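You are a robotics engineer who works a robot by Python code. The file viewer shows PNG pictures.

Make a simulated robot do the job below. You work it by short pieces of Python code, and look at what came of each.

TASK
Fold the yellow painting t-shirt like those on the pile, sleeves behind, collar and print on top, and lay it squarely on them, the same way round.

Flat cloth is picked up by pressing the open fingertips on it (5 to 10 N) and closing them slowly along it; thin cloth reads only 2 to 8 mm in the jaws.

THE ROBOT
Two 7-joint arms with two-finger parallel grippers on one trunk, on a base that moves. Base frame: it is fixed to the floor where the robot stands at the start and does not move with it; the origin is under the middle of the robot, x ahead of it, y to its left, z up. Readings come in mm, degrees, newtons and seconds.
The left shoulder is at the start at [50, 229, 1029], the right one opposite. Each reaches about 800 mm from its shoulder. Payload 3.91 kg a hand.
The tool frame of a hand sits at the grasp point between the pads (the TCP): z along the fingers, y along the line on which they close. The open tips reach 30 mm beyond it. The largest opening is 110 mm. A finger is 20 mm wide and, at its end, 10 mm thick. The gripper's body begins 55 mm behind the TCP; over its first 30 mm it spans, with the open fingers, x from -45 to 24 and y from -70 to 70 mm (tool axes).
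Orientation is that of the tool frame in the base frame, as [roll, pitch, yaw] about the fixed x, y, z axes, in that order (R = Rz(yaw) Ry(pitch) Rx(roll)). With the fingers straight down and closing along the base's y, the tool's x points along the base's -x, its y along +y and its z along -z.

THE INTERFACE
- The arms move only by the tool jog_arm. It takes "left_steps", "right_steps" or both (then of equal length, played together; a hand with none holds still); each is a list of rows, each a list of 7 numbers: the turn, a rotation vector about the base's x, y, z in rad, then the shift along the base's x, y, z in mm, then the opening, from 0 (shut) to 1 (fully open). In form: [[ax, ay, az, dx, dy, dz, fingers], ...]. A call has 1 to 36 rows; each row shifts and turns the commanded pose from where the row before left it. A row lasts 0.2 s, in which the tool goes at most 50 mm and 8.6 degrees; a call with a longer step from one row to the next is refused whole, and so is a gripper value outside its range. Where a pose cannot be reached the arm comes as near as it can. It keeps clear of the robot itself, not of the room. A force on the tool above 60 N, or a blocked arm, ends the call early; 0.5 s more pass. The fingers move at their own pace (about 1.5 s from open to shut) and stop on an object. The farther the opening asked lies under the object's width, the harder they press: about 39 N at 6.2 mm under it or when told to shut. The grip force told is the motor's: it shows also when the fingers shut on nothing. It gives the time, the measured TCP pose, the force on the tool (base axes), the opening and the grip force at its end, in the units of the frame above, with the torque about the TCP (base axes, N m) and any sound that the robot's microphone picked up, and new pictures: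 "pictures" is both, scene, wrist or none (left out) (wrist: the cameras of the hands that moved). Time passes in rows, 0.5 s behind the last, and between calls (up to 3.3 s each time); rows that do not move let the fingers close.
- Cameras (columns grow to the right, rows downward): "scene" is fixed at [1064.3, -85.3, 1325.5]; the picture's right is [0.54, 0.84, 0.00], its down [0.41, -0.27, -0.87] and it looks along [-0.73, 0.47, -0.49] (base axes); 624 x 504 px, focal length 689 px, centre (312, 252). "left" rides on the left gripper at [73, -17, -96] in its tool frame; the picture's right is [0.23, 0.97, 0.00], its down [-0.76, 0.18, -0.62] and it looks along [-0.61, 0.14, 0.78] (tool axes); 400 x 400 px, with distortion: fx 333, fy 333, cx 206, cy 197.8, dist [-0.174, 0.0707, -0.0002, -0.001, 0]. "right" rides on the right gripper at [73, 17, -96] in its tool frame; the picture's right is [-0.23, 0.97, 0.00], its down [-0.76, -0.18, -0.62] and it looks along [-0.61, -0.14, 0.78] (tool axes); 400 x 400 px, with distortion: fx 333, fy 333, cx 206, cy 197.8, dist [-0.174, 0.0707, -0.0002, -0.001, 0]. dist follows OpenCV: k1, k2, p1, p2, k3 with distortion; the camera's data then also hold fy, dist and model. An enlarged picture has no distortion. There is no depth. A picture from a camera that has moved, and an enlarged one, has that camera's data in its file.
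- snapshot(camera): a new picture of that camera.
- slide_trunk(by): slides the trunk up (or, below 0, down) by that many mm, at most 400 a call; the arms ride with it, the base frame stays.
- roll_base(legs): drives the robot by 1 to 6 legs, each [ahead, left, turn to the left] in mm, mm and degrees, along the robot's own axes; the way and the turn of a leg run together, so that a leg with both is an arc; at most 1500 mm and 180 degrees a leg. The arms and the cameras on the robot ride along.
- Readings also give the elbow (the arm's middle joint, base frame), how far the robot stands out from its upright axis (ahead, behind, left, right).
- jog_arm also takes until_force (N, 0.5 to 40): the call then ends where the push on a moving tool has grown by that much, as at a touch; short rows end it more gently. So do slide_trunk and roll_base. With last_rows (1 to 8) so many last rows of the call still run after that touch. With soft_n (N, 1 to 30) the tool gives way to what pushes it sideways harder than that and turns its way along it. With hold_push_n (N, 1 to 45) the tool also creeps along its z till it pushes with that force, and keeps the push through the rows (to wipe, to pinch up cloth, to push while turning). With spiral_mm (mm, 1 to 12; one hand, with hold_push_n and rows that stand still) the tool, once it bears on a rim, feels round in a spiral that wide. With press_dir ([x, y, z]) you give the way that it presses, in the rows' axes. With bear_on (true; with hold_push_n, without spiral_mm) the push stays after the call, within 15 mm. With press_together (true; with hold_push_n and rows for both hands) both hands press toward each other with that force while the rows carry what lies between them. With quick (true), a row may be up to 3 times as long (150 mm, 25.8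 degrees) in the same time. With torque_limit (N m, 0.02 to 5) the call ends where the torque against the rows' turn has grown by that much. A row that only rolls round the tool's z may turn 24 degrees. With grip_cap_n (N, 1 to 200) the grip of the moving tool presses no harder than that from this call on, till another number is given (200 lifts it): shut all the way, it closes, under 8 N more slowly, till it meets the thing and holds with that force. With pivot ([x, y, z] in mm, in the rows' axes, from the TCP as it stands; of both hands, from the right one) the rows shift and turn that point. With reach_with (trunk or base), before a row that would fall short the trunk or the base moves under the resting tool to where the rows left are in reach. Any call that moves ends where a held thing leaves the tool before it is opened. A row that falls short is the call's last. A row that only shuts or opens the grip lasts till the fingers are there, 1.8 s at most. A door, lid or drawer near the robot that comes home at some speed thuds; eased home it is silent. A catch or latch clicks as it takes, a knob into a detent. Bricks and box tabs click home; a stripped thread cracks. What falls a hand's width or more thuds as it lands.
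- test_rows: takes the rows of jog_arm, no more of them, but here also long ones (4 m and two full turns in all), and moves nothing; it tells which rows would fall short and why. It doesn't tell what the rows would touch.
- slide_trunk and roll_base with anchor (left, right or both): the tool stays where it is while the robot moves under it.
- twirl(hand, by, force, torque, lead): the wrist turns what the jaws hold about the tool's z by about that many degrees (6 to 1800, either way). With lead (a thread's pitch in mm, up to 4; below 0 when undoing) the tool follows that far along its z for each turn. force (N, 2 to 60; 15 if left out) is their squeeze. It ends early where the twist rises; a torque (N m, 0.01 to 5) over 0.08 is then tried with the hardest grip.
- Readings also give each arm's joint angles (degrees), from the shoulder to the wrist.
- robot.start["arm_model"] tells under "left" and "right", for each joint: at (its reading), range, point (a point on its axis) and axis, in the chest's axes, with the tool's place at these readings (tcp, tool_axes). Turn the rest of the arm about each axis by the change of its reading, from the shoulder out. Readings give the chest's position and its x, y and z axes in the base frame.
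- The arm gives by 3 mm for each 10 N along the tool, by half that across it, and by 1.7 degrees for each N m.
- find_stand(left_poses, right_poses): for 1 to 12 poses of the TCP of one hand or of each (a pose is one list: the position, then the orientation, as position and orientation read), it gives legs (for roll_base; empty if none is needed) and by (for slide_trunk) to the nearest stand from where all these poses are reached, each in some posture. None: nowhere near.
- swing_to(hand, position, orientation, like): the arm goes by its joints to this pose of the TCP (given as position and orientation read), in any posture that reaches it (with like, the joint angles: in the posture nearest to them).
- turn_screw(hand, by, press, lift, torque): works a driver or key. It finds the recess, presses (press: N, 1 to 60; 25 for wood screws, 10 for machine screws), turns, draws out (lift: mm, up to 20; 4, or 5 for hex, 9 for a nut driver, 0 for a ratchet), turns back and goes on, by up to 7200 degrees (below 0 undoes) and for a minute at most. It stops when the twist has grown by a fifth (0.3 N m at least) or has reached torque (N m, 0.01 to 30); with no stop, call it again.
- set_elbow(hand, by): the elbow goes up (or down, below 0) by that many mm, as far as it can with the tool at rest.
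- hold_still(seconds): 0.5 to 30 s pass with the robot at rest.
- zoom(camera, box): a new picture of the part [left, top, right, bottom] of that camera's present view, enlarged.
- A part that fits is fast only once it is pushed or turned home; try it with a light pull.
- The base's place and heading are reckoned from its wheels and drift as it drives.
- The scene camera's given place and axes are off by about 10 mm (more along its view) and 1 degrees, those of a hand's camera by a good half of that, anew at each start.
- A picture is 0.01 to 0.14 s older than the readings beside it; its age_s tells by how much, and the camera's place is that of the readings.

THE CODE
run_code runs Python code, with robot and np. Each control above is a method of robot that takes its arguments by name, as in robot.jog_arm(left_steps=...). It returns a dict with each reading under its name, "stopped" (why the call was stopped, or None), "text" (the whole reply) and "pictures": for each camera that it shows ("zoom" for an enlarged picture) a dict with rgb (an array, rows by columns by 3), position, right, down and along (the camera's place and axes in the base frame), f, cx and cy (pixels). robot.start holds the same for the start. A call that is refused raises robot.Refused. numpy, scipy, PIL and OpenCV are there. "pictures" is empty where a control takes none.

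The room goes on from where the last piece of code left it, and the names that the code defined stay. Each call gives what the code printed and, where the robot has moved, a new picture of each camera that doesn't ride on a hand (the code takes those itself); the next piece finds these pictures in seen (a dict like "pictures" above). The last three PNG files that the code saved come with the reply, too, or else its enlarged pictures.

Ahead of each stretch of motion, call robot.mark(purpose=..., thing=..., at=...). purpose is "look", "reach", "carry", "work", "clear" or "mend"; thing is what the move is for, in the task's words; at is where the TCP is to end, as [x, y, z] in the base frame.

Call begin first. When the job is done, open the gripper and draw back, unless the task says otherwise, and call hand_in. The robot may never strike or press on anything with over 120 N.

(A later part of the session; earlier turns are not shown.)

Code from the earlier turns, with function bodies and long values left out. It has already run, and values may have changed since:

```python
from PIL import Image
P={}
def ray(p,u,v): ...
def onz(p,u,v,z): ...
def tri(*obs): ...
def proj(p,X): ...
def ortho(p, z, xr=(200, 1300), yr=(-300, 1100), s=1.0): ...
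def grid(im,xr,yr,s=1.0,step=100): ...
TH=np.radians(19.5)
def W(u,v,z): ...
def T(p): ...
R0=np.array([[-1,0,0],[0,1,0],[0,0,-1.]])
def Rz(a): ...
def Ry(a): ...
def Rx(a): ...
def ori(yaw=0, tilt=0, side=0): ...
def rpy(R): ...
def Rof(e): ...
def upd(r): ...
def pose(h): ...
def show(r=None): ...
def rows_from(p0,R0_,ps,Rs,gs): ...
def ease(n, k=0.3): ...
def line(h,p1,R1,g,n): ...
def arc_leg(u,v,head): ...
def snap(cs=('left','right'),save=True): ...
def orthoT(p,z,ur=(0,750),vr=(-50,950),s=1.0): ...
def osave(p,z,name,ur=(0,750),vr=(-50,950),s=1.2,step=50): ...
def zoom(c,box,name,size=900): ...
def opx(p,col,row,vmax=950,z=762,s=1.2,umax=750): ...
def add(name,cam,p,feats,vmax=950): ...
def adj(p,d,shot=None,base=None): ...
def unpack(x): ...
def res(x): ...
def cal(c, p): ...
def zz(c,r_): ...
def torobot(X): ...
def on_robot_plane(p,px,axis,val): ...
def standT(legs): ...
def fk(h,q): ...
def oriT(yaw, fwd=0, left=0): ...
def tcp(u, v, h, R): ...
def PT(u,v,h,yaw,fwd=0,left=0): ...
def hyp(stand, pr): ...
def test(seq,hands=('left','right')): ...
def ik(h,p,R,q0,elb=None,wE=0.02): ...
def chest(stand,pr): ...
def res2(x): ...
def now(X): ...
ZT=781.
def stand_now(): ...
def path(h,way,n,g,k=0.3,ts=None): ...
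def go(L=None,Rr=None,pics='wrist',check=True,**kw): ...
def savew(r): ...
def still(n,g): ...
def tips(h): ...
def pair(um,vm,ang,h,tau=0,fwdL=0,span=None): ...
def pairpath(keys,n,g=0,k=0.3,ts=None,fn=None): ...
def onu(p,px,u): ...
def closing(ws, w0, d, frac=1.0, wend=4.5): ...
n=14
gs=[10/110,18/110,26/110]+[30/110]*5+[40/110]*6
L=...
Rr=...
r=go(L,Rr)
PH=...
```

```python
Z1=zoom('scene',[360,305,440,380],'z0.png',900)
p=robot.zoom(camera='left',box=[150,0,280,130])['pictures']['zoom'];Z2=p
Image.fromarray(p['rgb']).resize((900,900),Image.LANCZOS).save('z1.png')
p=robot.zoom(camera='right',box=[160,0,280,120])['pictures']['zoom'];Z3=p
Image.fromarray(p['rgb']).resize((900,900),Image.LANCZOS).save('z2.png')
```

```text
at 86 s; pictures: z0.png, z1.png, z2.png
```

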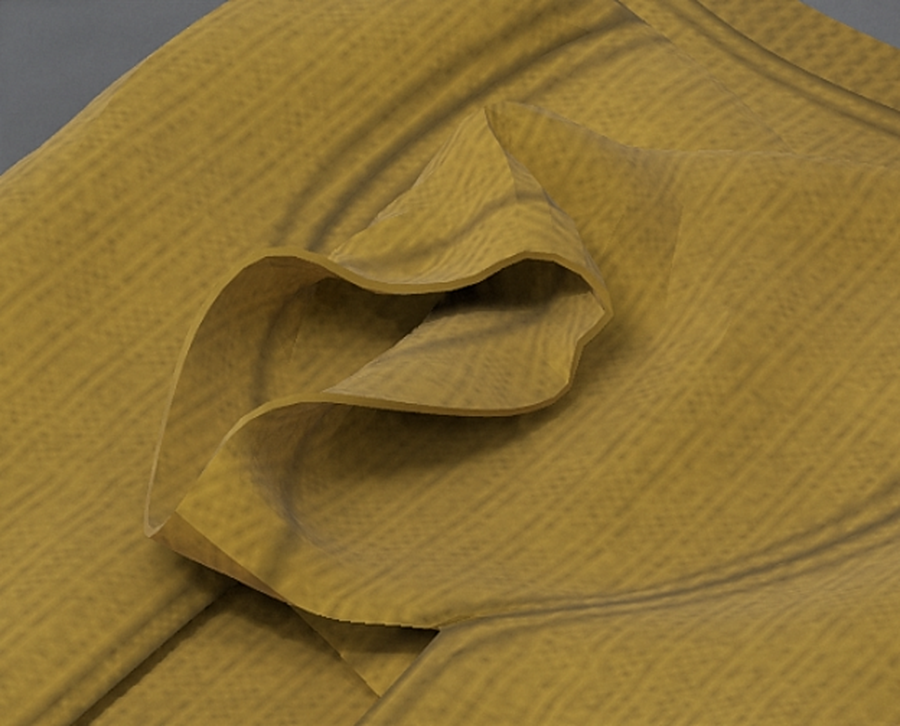

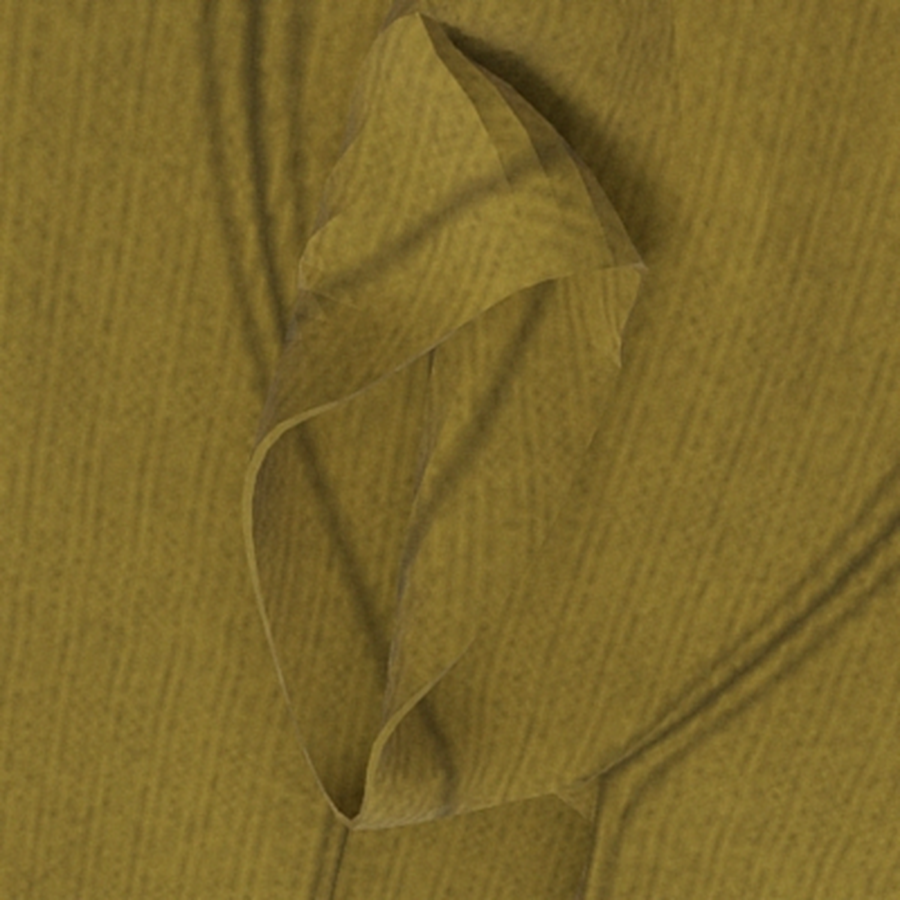

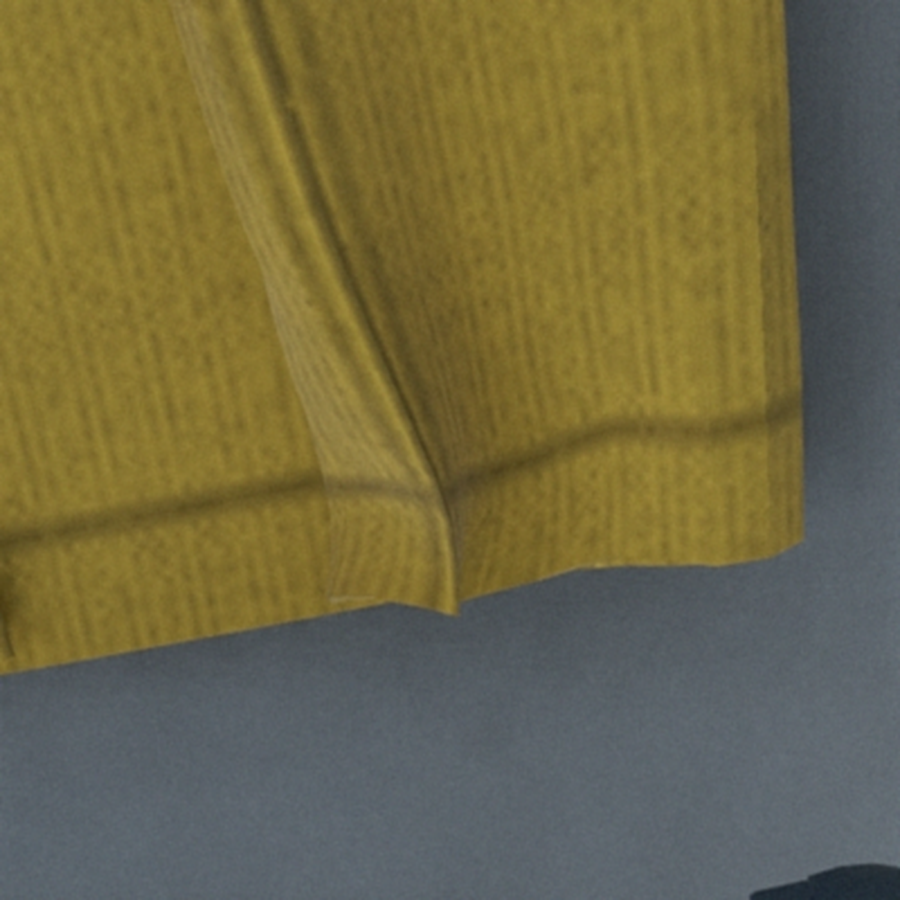

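```python
a=cal('scene',Z1);b=cal('left',Z2);k1=624/900;k2=400/900
for nm,pa,pb in [('tip',(610,315),(645,265)),('crease top',(487,107),(420,14)),('low corner',(150,532),(354,825)),('armpit',(440,630),(598,778)),('cuff arch',(265,256),(255,470)),('cuff2',(572,385),(620,368))]:
    x,e=tri((a,pa[0]*k1,pa[1]*k1),(b,pb[0]*k2,pb[1]*k2));print(nm,T(x)-[0,0,ZT],e)
osave(cal('left',PH['left']),795,'a.png',ur=(20,260),vr=(60,500),s=2.5,step=20)
osave(cal('right',PH['right']),790,'b.png',ur=(20,260),vr=(20,220),s=3,step=10)
```

```text
tip [144.7 415.6  18.5] [1.1, 1.1]
crease top [111.8 436.   28.2] [0.8, 0.8]
low corner [124.4 336.3  19.9] [2.6, 2.6]
armpit [159.1 349.   13.2] [1.0, 1.0]
cuff arch [104.9 385.6  28.5] [1.3, 1.3]
cuff2 [146.1 403.1  14.7] [0.8, 0.8]
at 86 s; pictures: a.png, b.png
```

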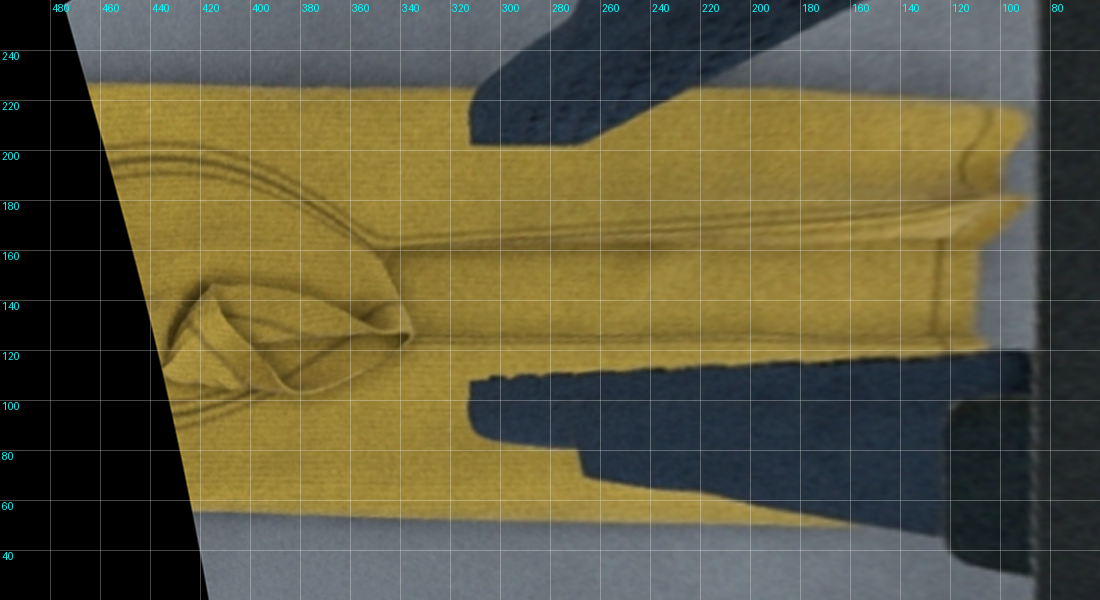

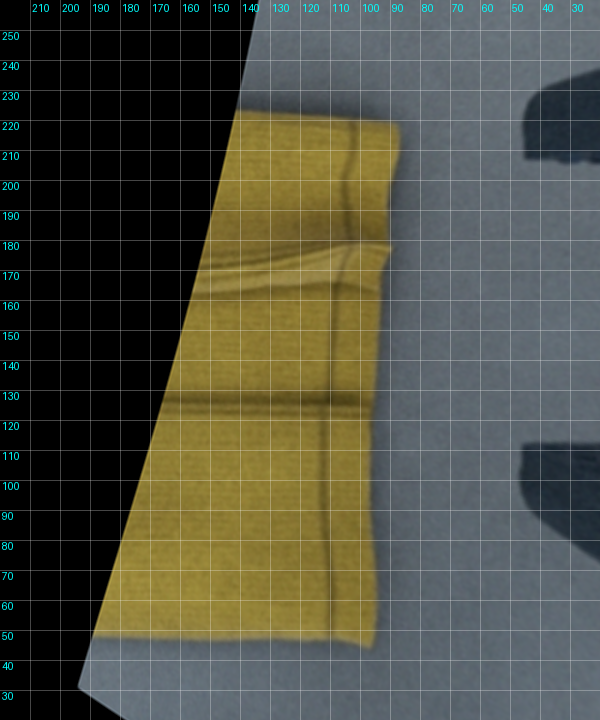

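```python
print(stand_now())
pl=cal('left',PH['left'])
for nm,px in [('thigh at edge',(66,100)),('ankle',(40,25)),('foot front?',(66,50))]:
    print(nm,[torobot(onz(pl,*px,z)) for z in(100,400,550)])
sc=cal('scene',P['scene'])
for nm,px in [('hip',(80,262)),('thigh',(110,370)),('knee',(135,440)),('shin',(120,462))]:
    o,d=ray(sc,*px);print(nm,[o+d*(y-o[1])/d[1] for y in(120,150,180)])
def hem(v,h,tau,uL=68,uR=198,lean=0,yawR=-180):
    # tau>0: fingers point to the right (-v)
    return PT(uL,v,h,0,lean,-tau),PT(uR,v,h,yawR,-lean*0,-tau)
for st1,st2 in [((-270,270,15),(-270,400,15)),((-270,260,0),(-270,400,0)),((-300,200,20),(-300,380,20)),((-300,260,25),(-270,380,25))]:
  for lean in[0,12]:
    seq=[(st1,PT(80,400,100,0),PT(190,110,100,-180)),(st1,*hem(119,80,0,lean=lean)),(st1,*hem(119,0,0,lean=lean)),(st1,*hem(200,120,0,lean=lean)),(st1,*hem(240,150,5,lean=lean)),
     (st2,*hem(380,140,15,lean=lean)),(st2,*hem(473,25,35,lean=lean)),(st2,*hem(495,10,10,lean=lean))]
    print(st1,st2,lean,test(seq))
```

```text
(np.float64(-240.7106488215317), np.float64(298.36461510024486), 0.8999999999999986, 0.3999999999998636)
thigh at edge [array([  -0.2, -302. ,  100. ]), array([ 105.2, -160.5,  400. ]), array([157.9, -89.8, 550. ])]
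ankle [array([-72.1, -86. , 100. ]), array([ 55.3, -10.7, 400. ]), array([119.,  27., 550.])]
foot front? [array([   1.9, -144.7,  100. ]), array([106.7, -51.4, 400. ]), array([159. ,  -4.7, 550. ])]
hip [array([ 84.8, 120. , 812. ]), array([-71.1, 150. , 729.1]), array([-227.1,  180. ,  646.2])]
thigh [array([152.9, 120. , 644.9]), array([  7.7, 150. , 535.7]), array([-137.5,  180. ,  426.4])]
knee [array([237.6, 120. , 562.9]), array([105.8, 150. , 440.7]), array([-26.1, 180. , 318.5])]
shin [array([ 88.3, 120. , 387.7]), array([-67. , 150. , 237.9]), array([-222.4,  180. ,   88.1])]
(-270, 270, 15) (-270, 400, 15) 0 left hand would fall short: row 2, 3 (row 2: joint 2 at its end (1 is at the shoulder); short by 22.0 mm and 0.0 degrees; another posture of the arm reaches the last pose; with reach_with the robot looks for a place from which the rows are in reach)
(-270, 270, 15) (-270, 400, 15) 12 left hand would fall short: row 2, 3 (row 2: joint 2 at its end (1 is at the shoulder); short by 18.0 mm and 1.0 degrees; another posture of the arm reaches the last pose; with reach_with the robot looks for a place from which the rows are in reach)
(-270, 260, 0) (-270, 400, 0) 0 right hand would fall short: row 7 (row 7: joint 2, 6 at its end (1 is at the shoulder); short by 20.0 mm and 3.0 degrees; another posture of the arm reaches the last pose; with reach_with the robot looks for a place from which the rows are in reach)
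(-270, 260, 0) (-270, 400, 0) 12 right hand would fall short: row 7 (row 7: joint 2, 6 at its end (1 is at the shoulder); short by 20.0 mm and 3.0 degrees; another posture of the arm reaches the last pose; with reach_with the robot looks for a place from which the rows are in reach)
(-300, 200, 20) (-300, 380, 20) 0 every row is in reach
(-300, 200, 20) (-300, 380, 20) 12 every row is in reach
(-300, 260, 25) (-270, 380, 25) 0 left hand would fall short: row 2, 3, 4 (row 2: joint 2 at its end (1 is at the shoulder); short by 78.0 mm and 0.0 degrees; another posture of the arm reaches the last pose; with reach_with the robot looks for a place from which the rows are in reach)
(-300, 260, 25) (-270, 380, 25) 12 left hand would fall short: row 2, 3, 4 (row 2: joint 2 at its end (1 is at the shoulder); short by 66.0 mm and 3.0 degrees; another posture of the arm reaches the last pose; with reach_with the robot looks for a place from which the rows are in reach)
at 86 s; pictures: scene
```

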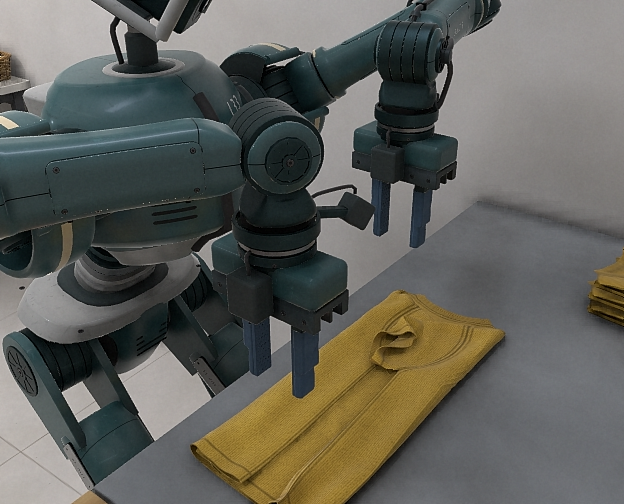

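```python
g=13/110
L=path('left',[PT(160,405,85,-15),PT(170,410,32,0)],16,g)
Rr=path('right',[PT(200,108,80,-165),PT(205,108,28,-180)],16,g)
robot.mark(purpose='mend',thing='turned-back cuff of the yellow painting t-shirt',at=list(PT(66,410,24,0)[0]))
r=go(L,Rr)
if r:
    savew(r)
    L=path('left',[PT(164,410,13,0),PT(125,410,12,0),PT(92,410,15,0),PT(68,410,24,0),PT(62,405,70,0)],18,g,k=0.15,ts=[0,1,2.5,3.8,4.8,6])
    Rr=path('right',[PT(193,108,10,-180),PT(172,108,8,-180),PT(152,108,9,-180),PT(143,108,20,-180),PT(150,110,70,-180)],18,g,k=0.15,ts=[0,1,2.5,3.8,4.8,6])
    r=go(L,Rr)
    if r:
        savew(r);PI=r['pictures'];_=zoom('scene',[180,260,624,504],'z0.png',1000)
```

```text
stopped: None t 89.7
left T [169.8 410.6 842.8] rpy [-179.8    0.  -160.4] F [-0.2, 0.1, 0.1] w 12.9 g 0.1 elbowT [  55.9  658.2 1161.8] q [120.0, 26.7, -125.3, 110.0, 110.5, -63.0, 69.2]
right T [205.1 108.  838.7] rpy [-180.    -0.1   19.6] F [-0.1, 0.6, 0.3] w 12.9 g 0.0 elbowT [  36.7 -121.2 1125.1] q [116.0, 42.2, -123.7, 107.2, -75.6, 70.2, 57.5]
base [190.5, 202.9, 20.4] [-240.7  298.4    0. ] chest [189.9, 204.1, 1029.6] out [540.0, 300.0, 420.0, 500.0]
["left joints allow a turn about the tool's z of: [240.0, -110.0]", "right joints allow a turn about the tool's z of: [120.0, -230.0]"]
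stopped: None t 93.7
left T [ 62.3 405.  881.1] rpy [-179.9    0.2 -160.4] F [-0.1, 0.4, -0.5] w 12.9 g 0.1 elbowT [  20.4  671.6 1204. ] q [130.7, 29.9, -121.6, 131.5, 112.7, -62.2, 85.4]
right T [150.4 110.  881.2] rpy [-179.9   -0.1   19.7] F [-0.1, 0.2, 0.1] w 12.9 g 0.0 elbowT [   7.4 -146.9 1135. ] q [121.0, 48.7, -118.6, 119.4, -74.5, 76.7, 64.5]
base [190.5, 202.9, 20.4] [-240.7  298.4    0. ] chest [190.0, 204.0, 1030.9] out [490.0, 300.0, 440.0, 520.0]
["left joints allow a turn about the tool's z of: [260.0, -110.0]", "right joints allow a turn about the tool's z of: [110.0, -240.0]"]
at 94 s; pictures: scene, right.png, left.png, z0.png
```

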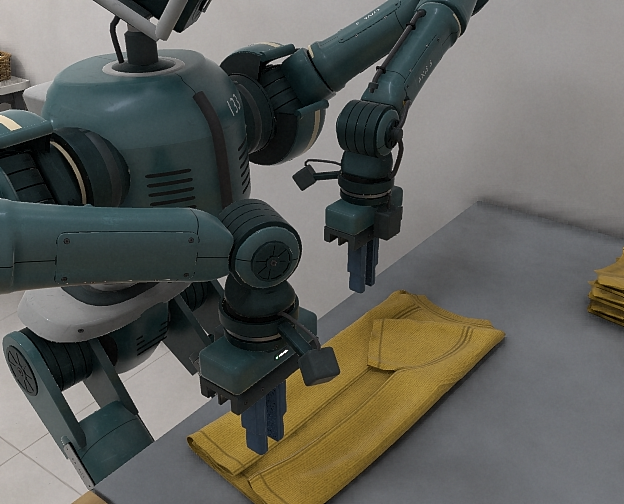

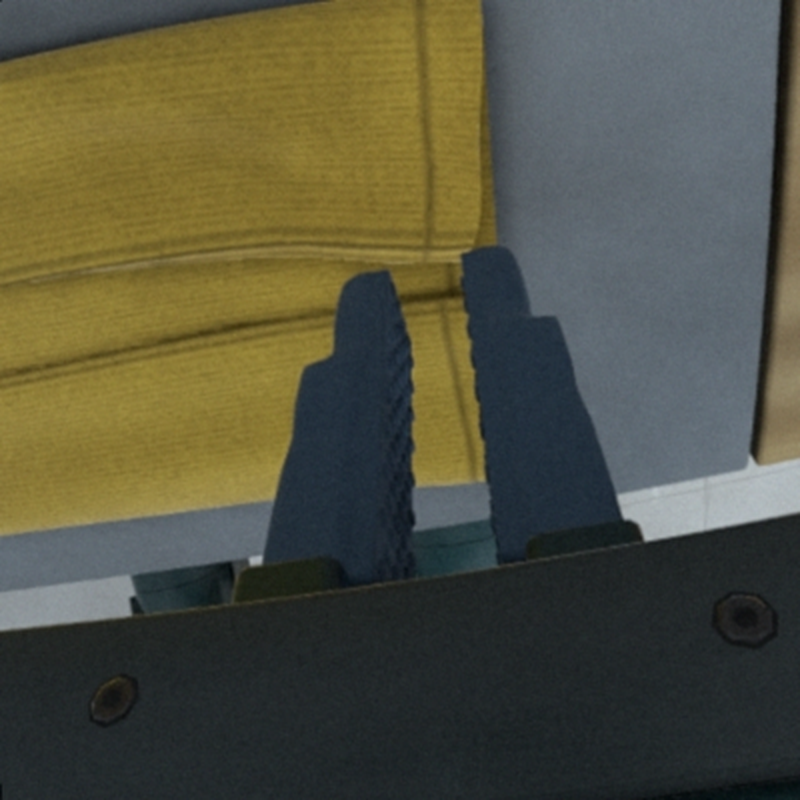

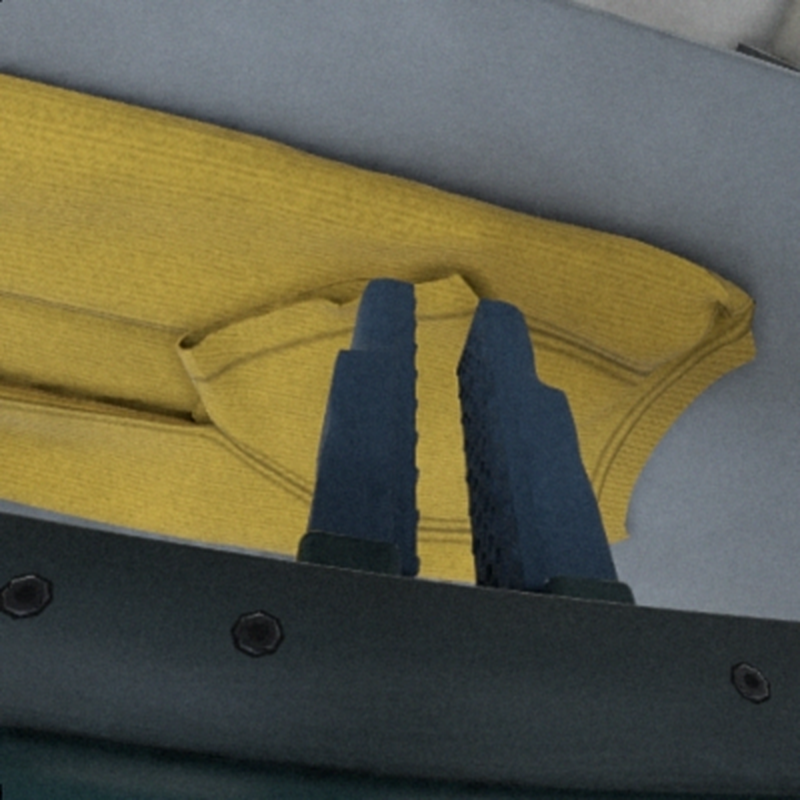

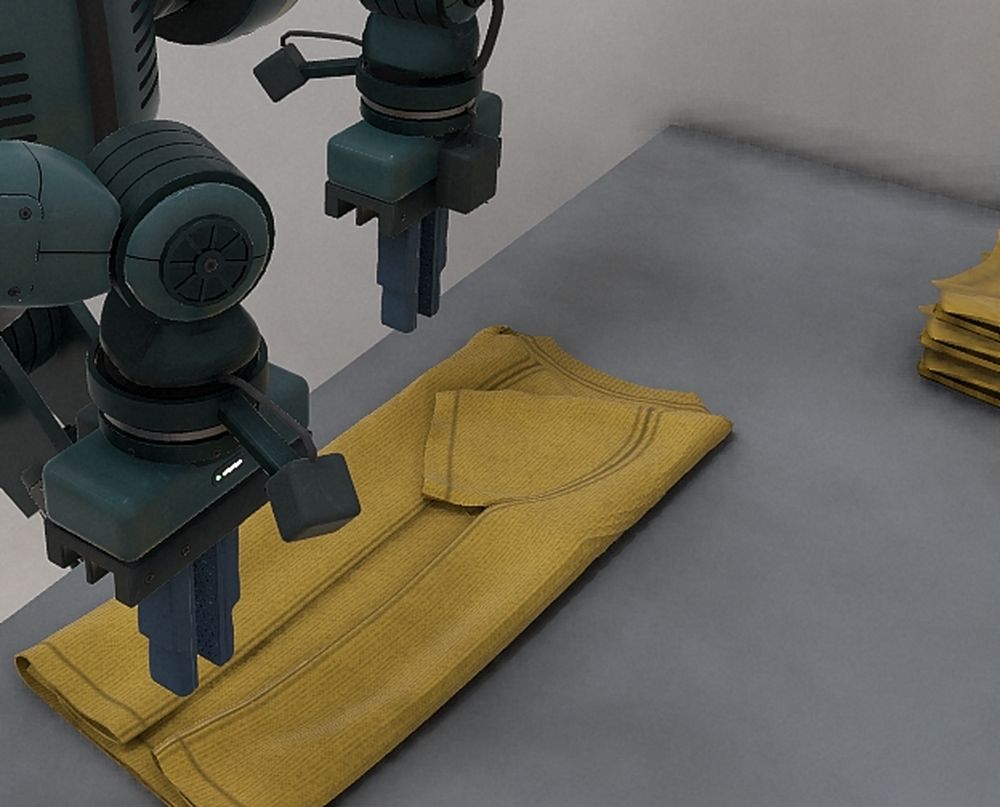

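```python
osave(cal('scene',seen['scene']),790,'c.png',ur=(0,300),vr=(50,580),s=2,step=20)
osave(cal('right',PI['right']),790,'b.png',ur=(0,260),vr=(20,300),s=3,step=10)
osave(cal('left',PI['left']),792,'a.png',ur=(0,260),vr=(260,580),s=3,step=10)
```

```text
at 94 s; pictures: c.png, b.png, a.png
```

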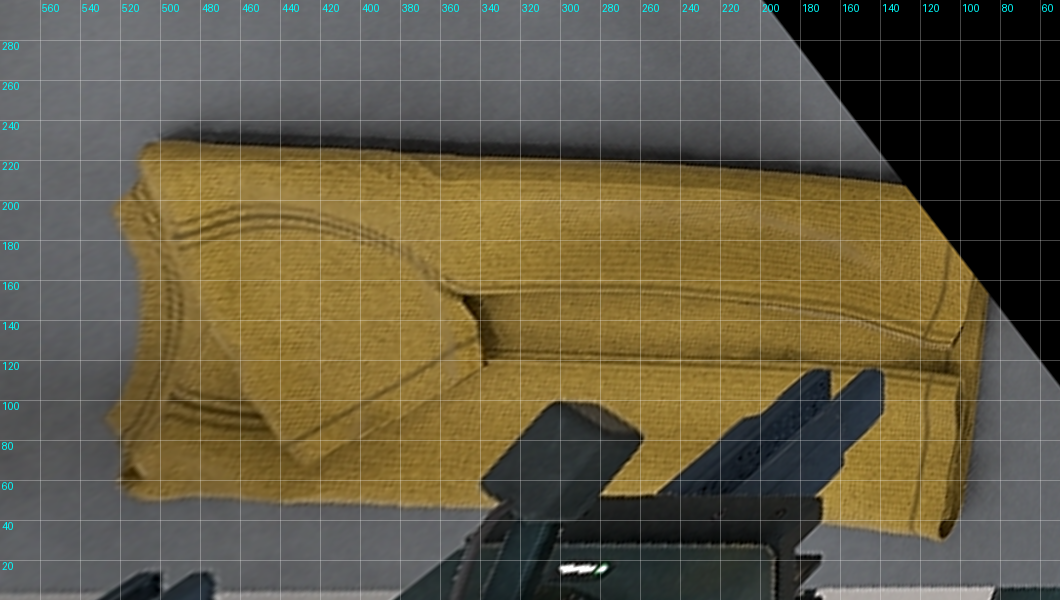

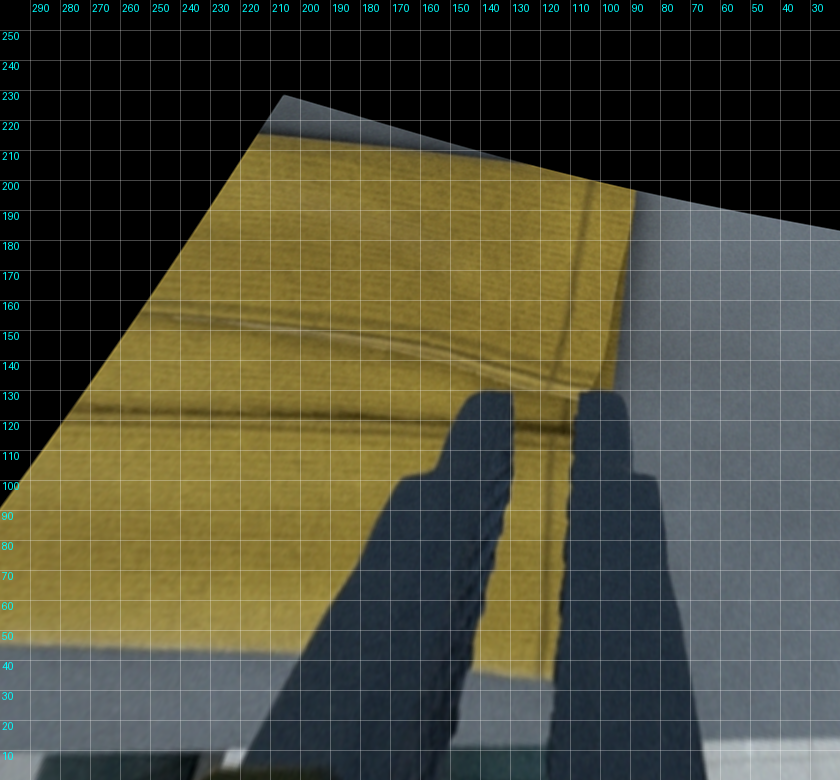

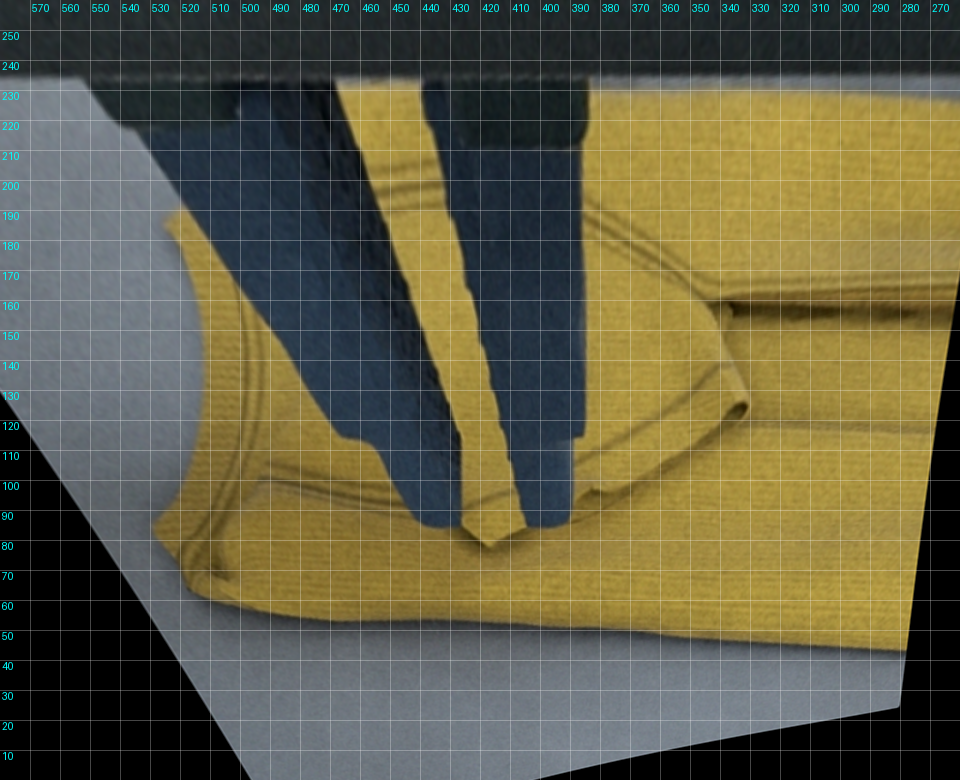

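```python
leg=arc_leg(-300,205,19.5+20);print(leg)
robot.mark(purpose='reach',thing='hem of the yellow painting t-shirt',at=list(PT(55,129,0,-5)[0]))
r=upd(robot.roll_base(legs=[leg]));show(r);print(tips('left'),tips('right'))
g=42/110
L=path('left',[PT(30,230,80,0),PT(55,131,45,-5,3)],14,g);Rr=path('right',[PT(178,125,70,-180),PT(183,119,45,-185,-3)],14,g)
r=go(L,Rr)
if r:
    PJ=r['pictures'];print(tips('left'),tips('right'))
    osave(cal('left',PJ['left']),789,'a.png',ur=(0,230),vr=(40,220),s=4,step=10)
    osave(cal('right',PJ['right']),789,'b.png',ur=(0,230),vr=(40,220),s=4,step=10)
```

```text
[-75.58970169540613, -81.43884399617933, 19.1]
stopped: None t 95.3
left T [-51.8 407.7 881. ] rpy [-179.9    0.2 -140.7] F [-0.2, -0.1, 0.1] w 12.9 g 0.0 elbowT [-180.8  645.4 1203.8] q [130.7, 29.9, -121.6, 131.5, 112.6, -62.2, 85.4]
right T [130.1 159.3 881.4] rpy [-180.    -0.1   39.4] F [-0.2, 0.0, 0.5] w 12.9 g 0.1 elbowT [  82.1 -130.9 1135. ] q [121.0, 48.7, -118.6, 119.5, -74.5, 76.7, 64.6]
base [168.1, 95.8, 39.9] [-297.6  204.9    0. ] chest [163.9, 95.9, 1030.9] out [490.0, 300.0, 440.0, 520.0]
[-51.7 407.7  70. ] [130.2 159.3  70.4]
stopped: None t 98.5
left T [ 53.7 131.2 855.8] rpy [ 179.7    2.8 -165.5] F [-0.3, 0.3, -0.2] w 42.0 g 0.1 elbowT [ -49.9  398.6 1145.9] q [115.6, -22.7, -107.5, 81.4, 116.6, -67.8, 70.2]
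right T [184.3 119.6 856. ] rpy [179.5   3.   14.4] F [-0.2, 0.3, 0.8] w 42.0 g 0.0 elbowT [  79.7 -149.3 1115. ] q [117.6, 52.9, -122.2, 109.3, -74.6, 77.2, 75.1]
base [168.0, 95.3, 39.9] [-297.8  204.4    0. ] chest [163.8, 95.4, 1031.2] out [510.0, 300.0, 300.0, 540.0]
["left joints allow a turn about the tool's z of: [240.0, -20.0]", "right joints allow a turn about the tool's z of: [100.0, -250.0]"]
[ 55.2 131.2  44.8] [182.7 119.5  45. ]
at 98 s; pictures: scene, a.png, b.png
```

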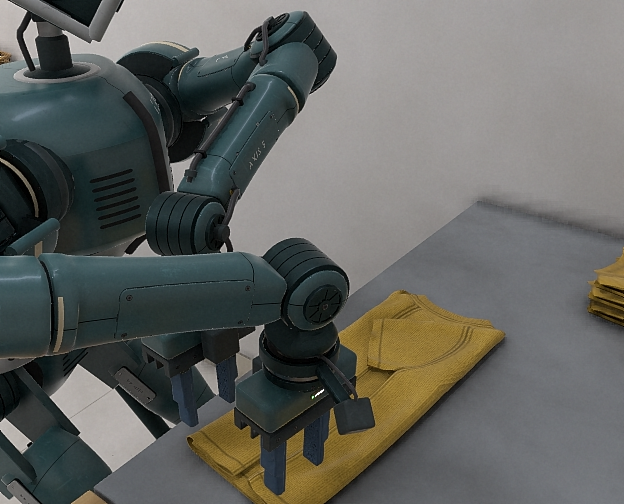

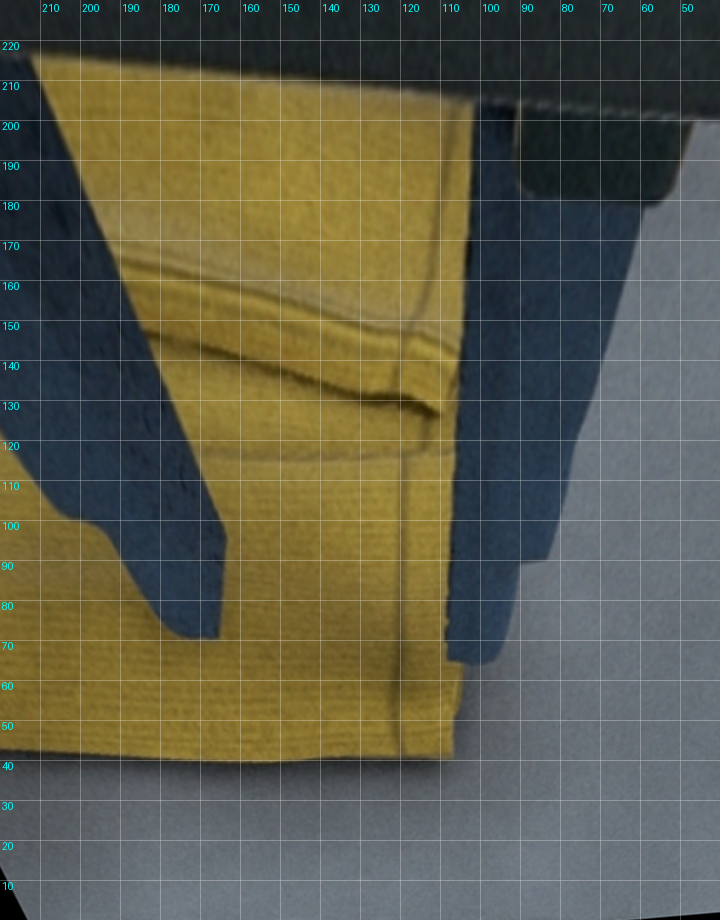

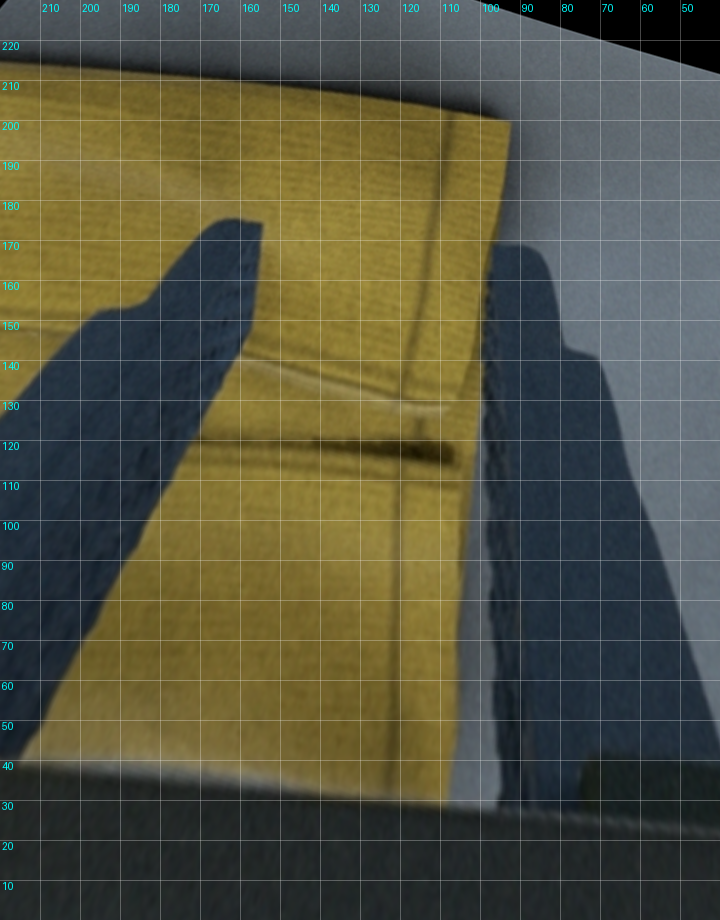

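```python
L=path('left',[PT(57,133,10,-5,2)],5,g);Rr=path('right',[PT(183,122,10,-185,-2)],5,g)
r=go(L,Rr,pics=None)
if r:
    robot.mark(purpose='work',thing='hem of the yellow painting t-shirt',at=list(PT(57,133,3,-5)[0]))
    r=go(still(7,g),still(7,g),check=False,hold_push_n=8,press_dir=[0,0,-1]);savew(r)
    print(tips('left'),tips('right'))
```

```text
stopped: None t 99.9
left T [ 55.  132.5 821.3] rpy [ 179.8    2.  -165.6] F [-0.1, 0.0, 0.0] w 42.0 g 0.0 elbowT [ -34.3  406.6 1102. ] q [105.7, -22.2, -106.3, 80.6, 106.8, -70.9, 72.5]
right T [184.4 121.1 820.8] rpy [-179.8    2.3   14.5] F [-0.2, 0.0, 0.6] w 42.0 g 0.0 elbowT [  85.4 -145.7 1101.9] q [113.7, 52.6, -123.9, 109.8, -78.7, 72.1, 76.3]
base [168.0, 95.3, 39.9] [-297.8  204.4    0. ] chest [163.7, 95.4, 1031.3] out [510.0, 300.0, 300.0, 540.0]
["left joints allow a turn about the tool's z of: [240.0, -100.0]", "right joints allow a turn about the tool's z of: [100.0, -250.0]"]
stopped: None t 101.4
left T [ 55.7 132.6 813.3] rpy [ 179.7    2.3 -165.6] F [-0.3, 0.7, 8.5] w 42.0 g 0.1 elbowT [ -33.6  405.5 1097. ] q [104.8, -22.5, -107.1, 80.4, 105.9, -70.2, 72.8]
right T [184.2 121.6 815.4] rpy [-180.     1.8   14.5] F [-0.2, -1.3, 7.4] w 42.0 g 0.2 elbowT [  86.8 -144.3 1100. ] q [113.0, 52.3, -124.2, 109.8, -79.8, 71.4, 76.9]
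base [168.0, 95.3, 39.9] [-297.8  204.4    0. ] chest [163.1, 95.2, 1031.1] out [510.0, 300.0, 300.0, 540.0]
["left joints allow a turn about the tool's z of: [240.0, -100.0]", "right joints allow a turn about the tool's z of: [100.0, -250.0]"]
[ 56.9 132.7   2.3] [183.2 121.7   4.4]
at 101 s; pictures: scene, right.png, left.png
```

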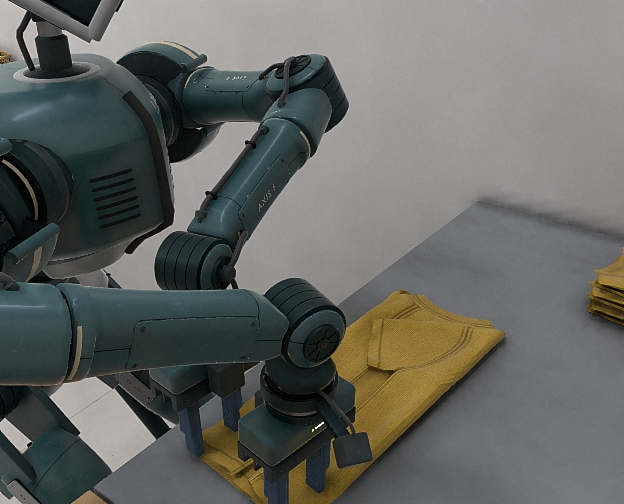

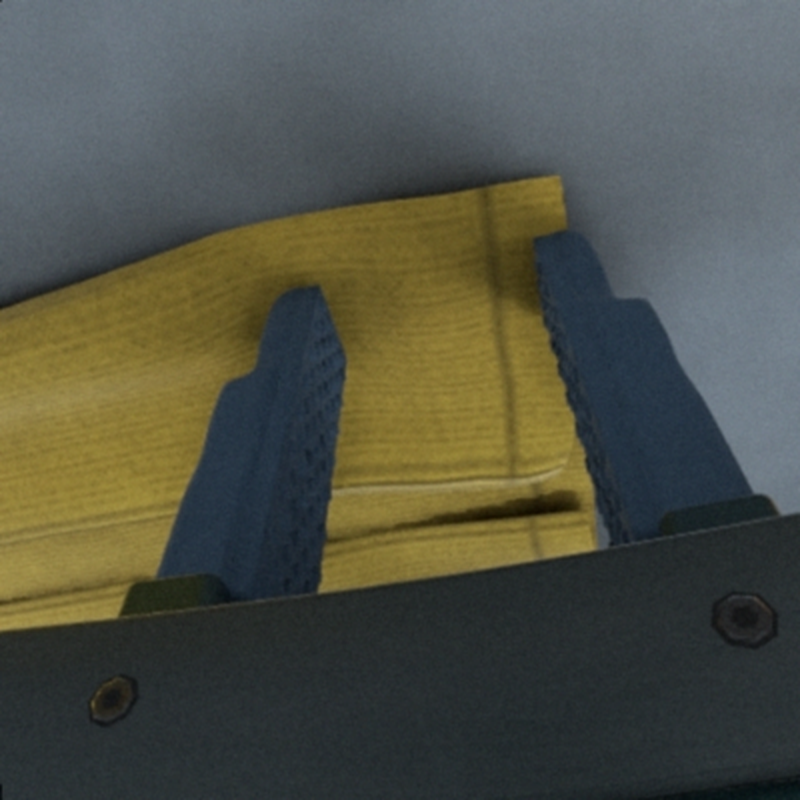

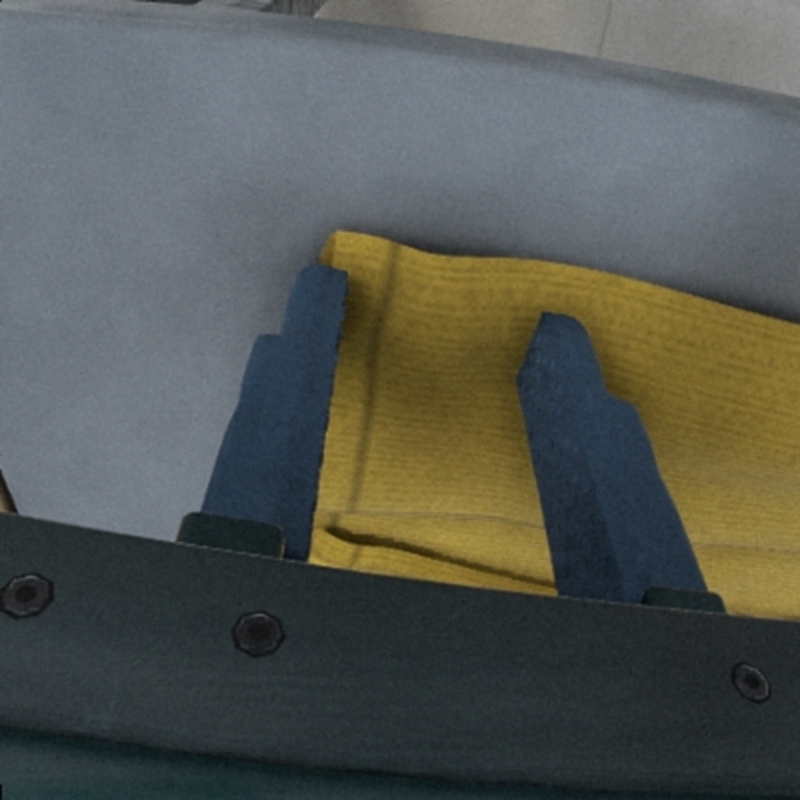

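```python
gs=[w/110 for w in(37,32,27,22,17,12)]+[0,0]
r=go(still(0,gs),still(0,gs),check=False,hold_push_n=8,press_dir=[0,0,-1]);savew(r)
print(tips('left'),tips('right'))
_=zoom('scene',[170,400,350,504],'z0.png',1000)
```

```text
stopped: None t 109.2
left T [ 55.9 132.5 813.6] rpy [ 179.9    2.2 -165.5] F [-0.2, 0.9, 6.9] w 6.3 g 20.0 elbowT [ -32.8  407.4 1095.1] q [104.4, -22.3, -106.8, 80.4, 105.6, -70.3, 72.9]
right T [184.  122.7 815.1] rpy [-179.9    1.6   14.4] F [0.4, 0.4, 8.5] w 7.0 g 23.2 elbowT [  87.  -144.2 1098.9] q [112.8, 52.4, -123.9, 110.0, -80.1, 71.3, 77.3]
base [168.0, 95.3, 39.9] [-297.8  204.4    0. ] chest [163.1, 95.4, 1031.1] out [510.0, 300.0, 300.0, 540.0]
["left joints allow a turn about the tool's z of: [240.0, -100.0]", "right joints allow a turn about the tool's z of: [100.0, -250.0]"]
[ 57.1 132.5   2.6] [183.2 122.8   4.1]
at 109 s; pictures: scene, right.png, left.png, z0.png
```

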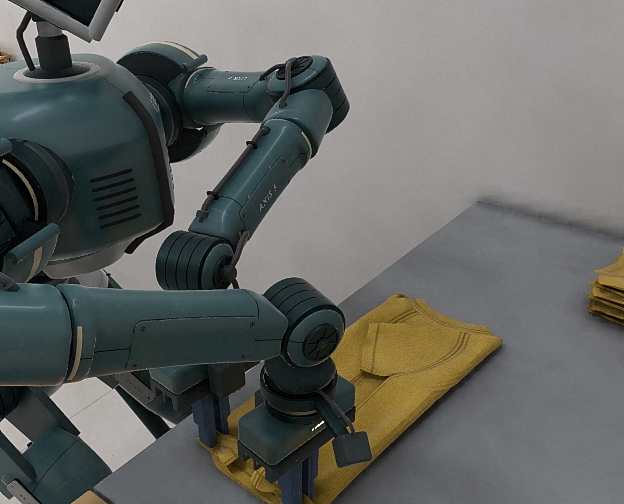

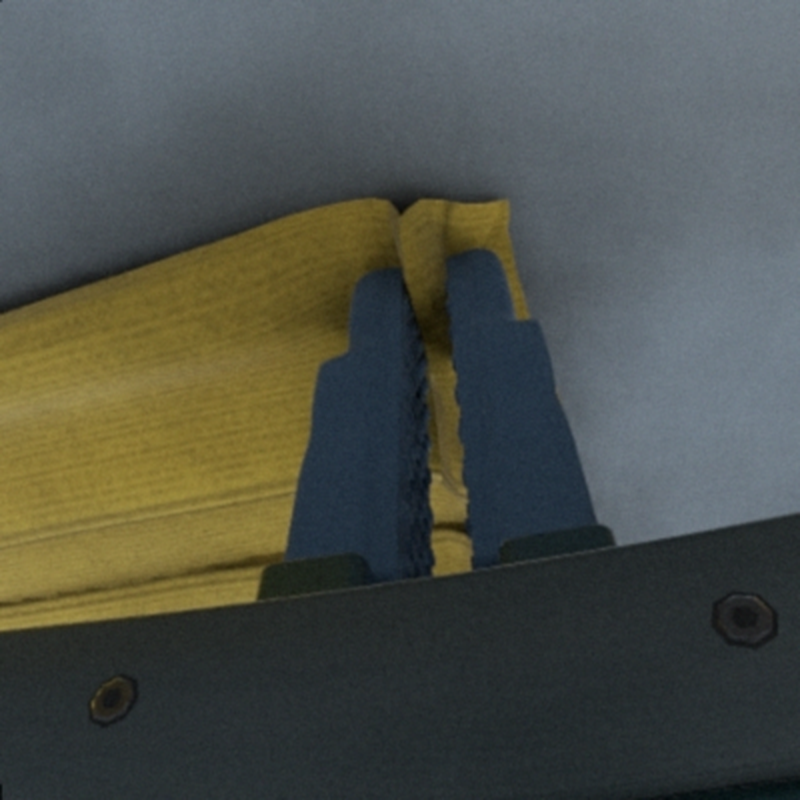

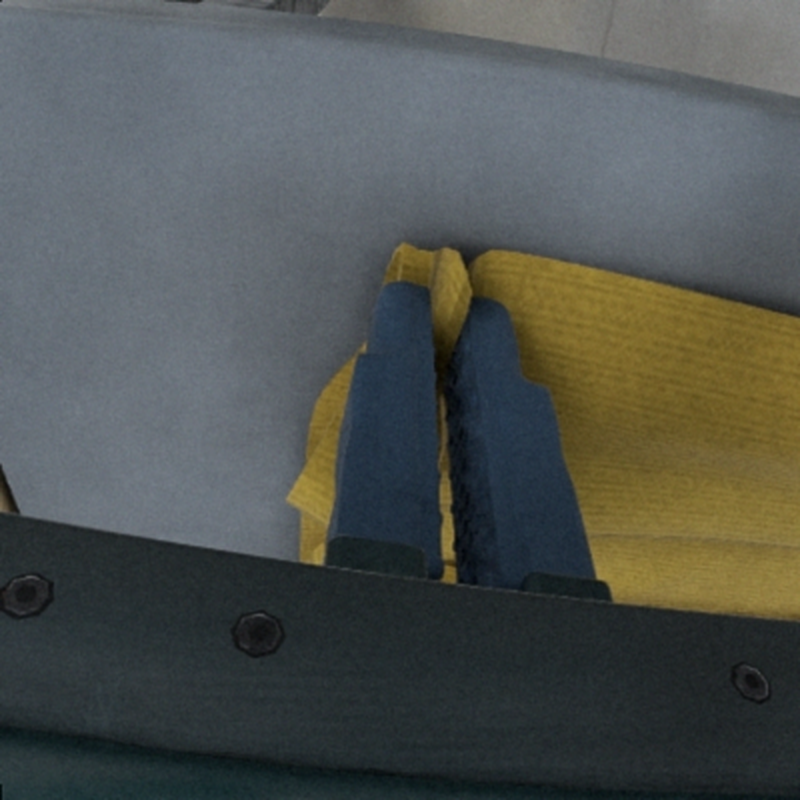

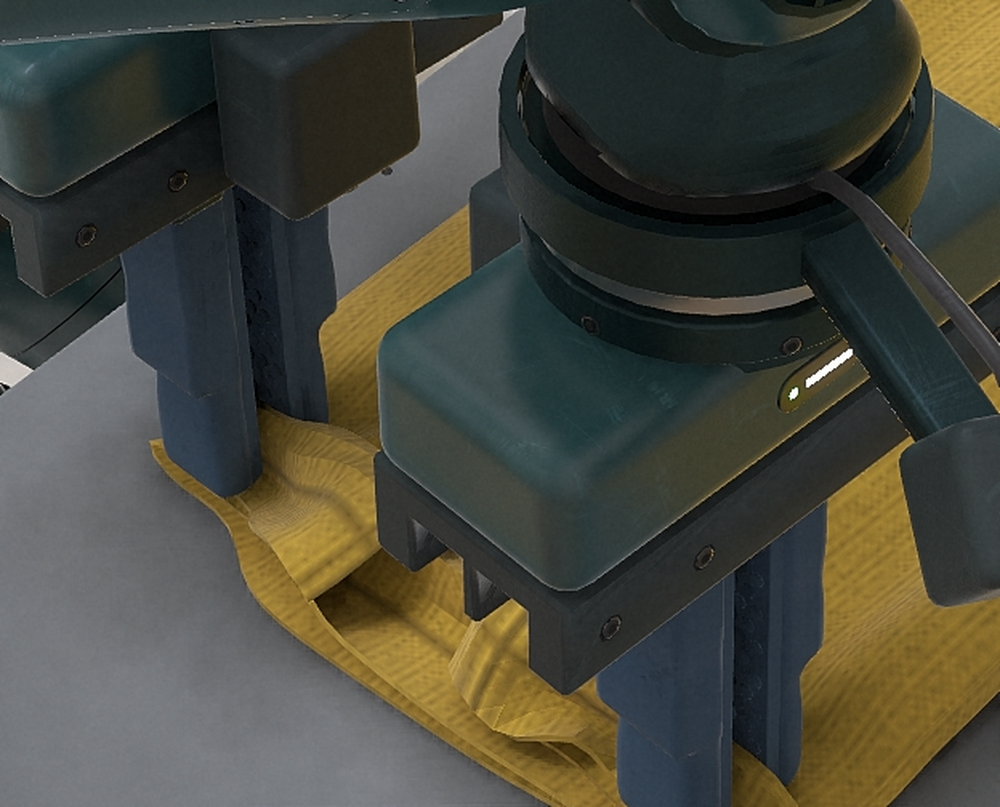

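```python
osave(cal('scene',seen['scene']),790,'c.png',ur=(0,300),vr=(250,580),s=2,step=20)
SP2=126.5
def duo(um,vm,ang,h,tau=0,lean=2,span=None):
    # left hand near, right hand far; ang: direction from left to right hand; tau>0: fingers point to the local right
    span=span or SP2;c,s=np.cos(np.radians(ang)),np.sin(np.radians(ang));out=[]
    for sg,yw in((-1,0),(1,-180)):
        R=Rz(np.degrees(TH)+ang)@Rx(-tau)@Ry(sg*lean)@Rz(yw)@R0
        out.append((tcp(um+sg*c*span/2,vm+sg*s*span/2,h,R),R))
    return out
st1=stand_now();st2=(st1[0]+8,st1[1]+150,st1[2])
print(test([(st1,*duo(122,152,-4.4,52)),(st1,*duo(126,220,-4,132)),(st2,*duo(134,370,-4,132)),(st2,*duo(137,420,-3.5,85,20)),(st2,*duo(139,454,-3,28,35)),(st2,*duo(139,500,-3,20,0))]))
L,Rr=pairpath([(120.1,127.6,-4.4,3.3,0),(122,155,-4.4,55,0),(126,220,-4,132,0)],14,fn=duo)
robot.mark(purpose='work',thing='hem of the yellow painting t-shirt',at=list(duo(139,454,-3,28,35)[0][0]))
r=go(L,Rr)
if r:
    savew(r);_=zoom('scene',[170,250,530,504],'z0.png',1000)
```

```text
every row is in reach
left max step [14.5  0.1] start off [-0.  -0.  -0.7]
right max step [14.6  0.2] start off [-0.2 -0.   0.8]
stopped: None t 112.5
left T [ 61.6 225.1 938.9] rpy [-179.9    2.  -164.4] F [0.2, 0.0, -0.4] w 6.3 g 19.4 elbowT [ -59.9  501.8 1159. ] q [114.9, -3.1, -96.1, 91.4, 113.1, -81.7, 67.3]
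right T [190.2 214.2 939.3] rpy [179.9   2.7  15.7] F [-0.4, 0.0, 0.2] w 7.0 g 23.5 elbowT [ 100.1  -68.4 1154.9] q [120.0, 36.4, -113.2, 96.2, -64.1, 84.2, 77.6]
base [168.0, 95.3, 39.9] [-297.8  204.4    0. ] chest [163.8, 95.3, 1031.2] out [550.0, 300.0, 300.0, 470.0]
["left joints allow a turn about the tool's z of: [240.0, -130.0]", "right joints allow a turn about the tool's z of: [110.0, -250.0]"]
at 112 s; pictures: scene, right.png, left.png, z0.png
```

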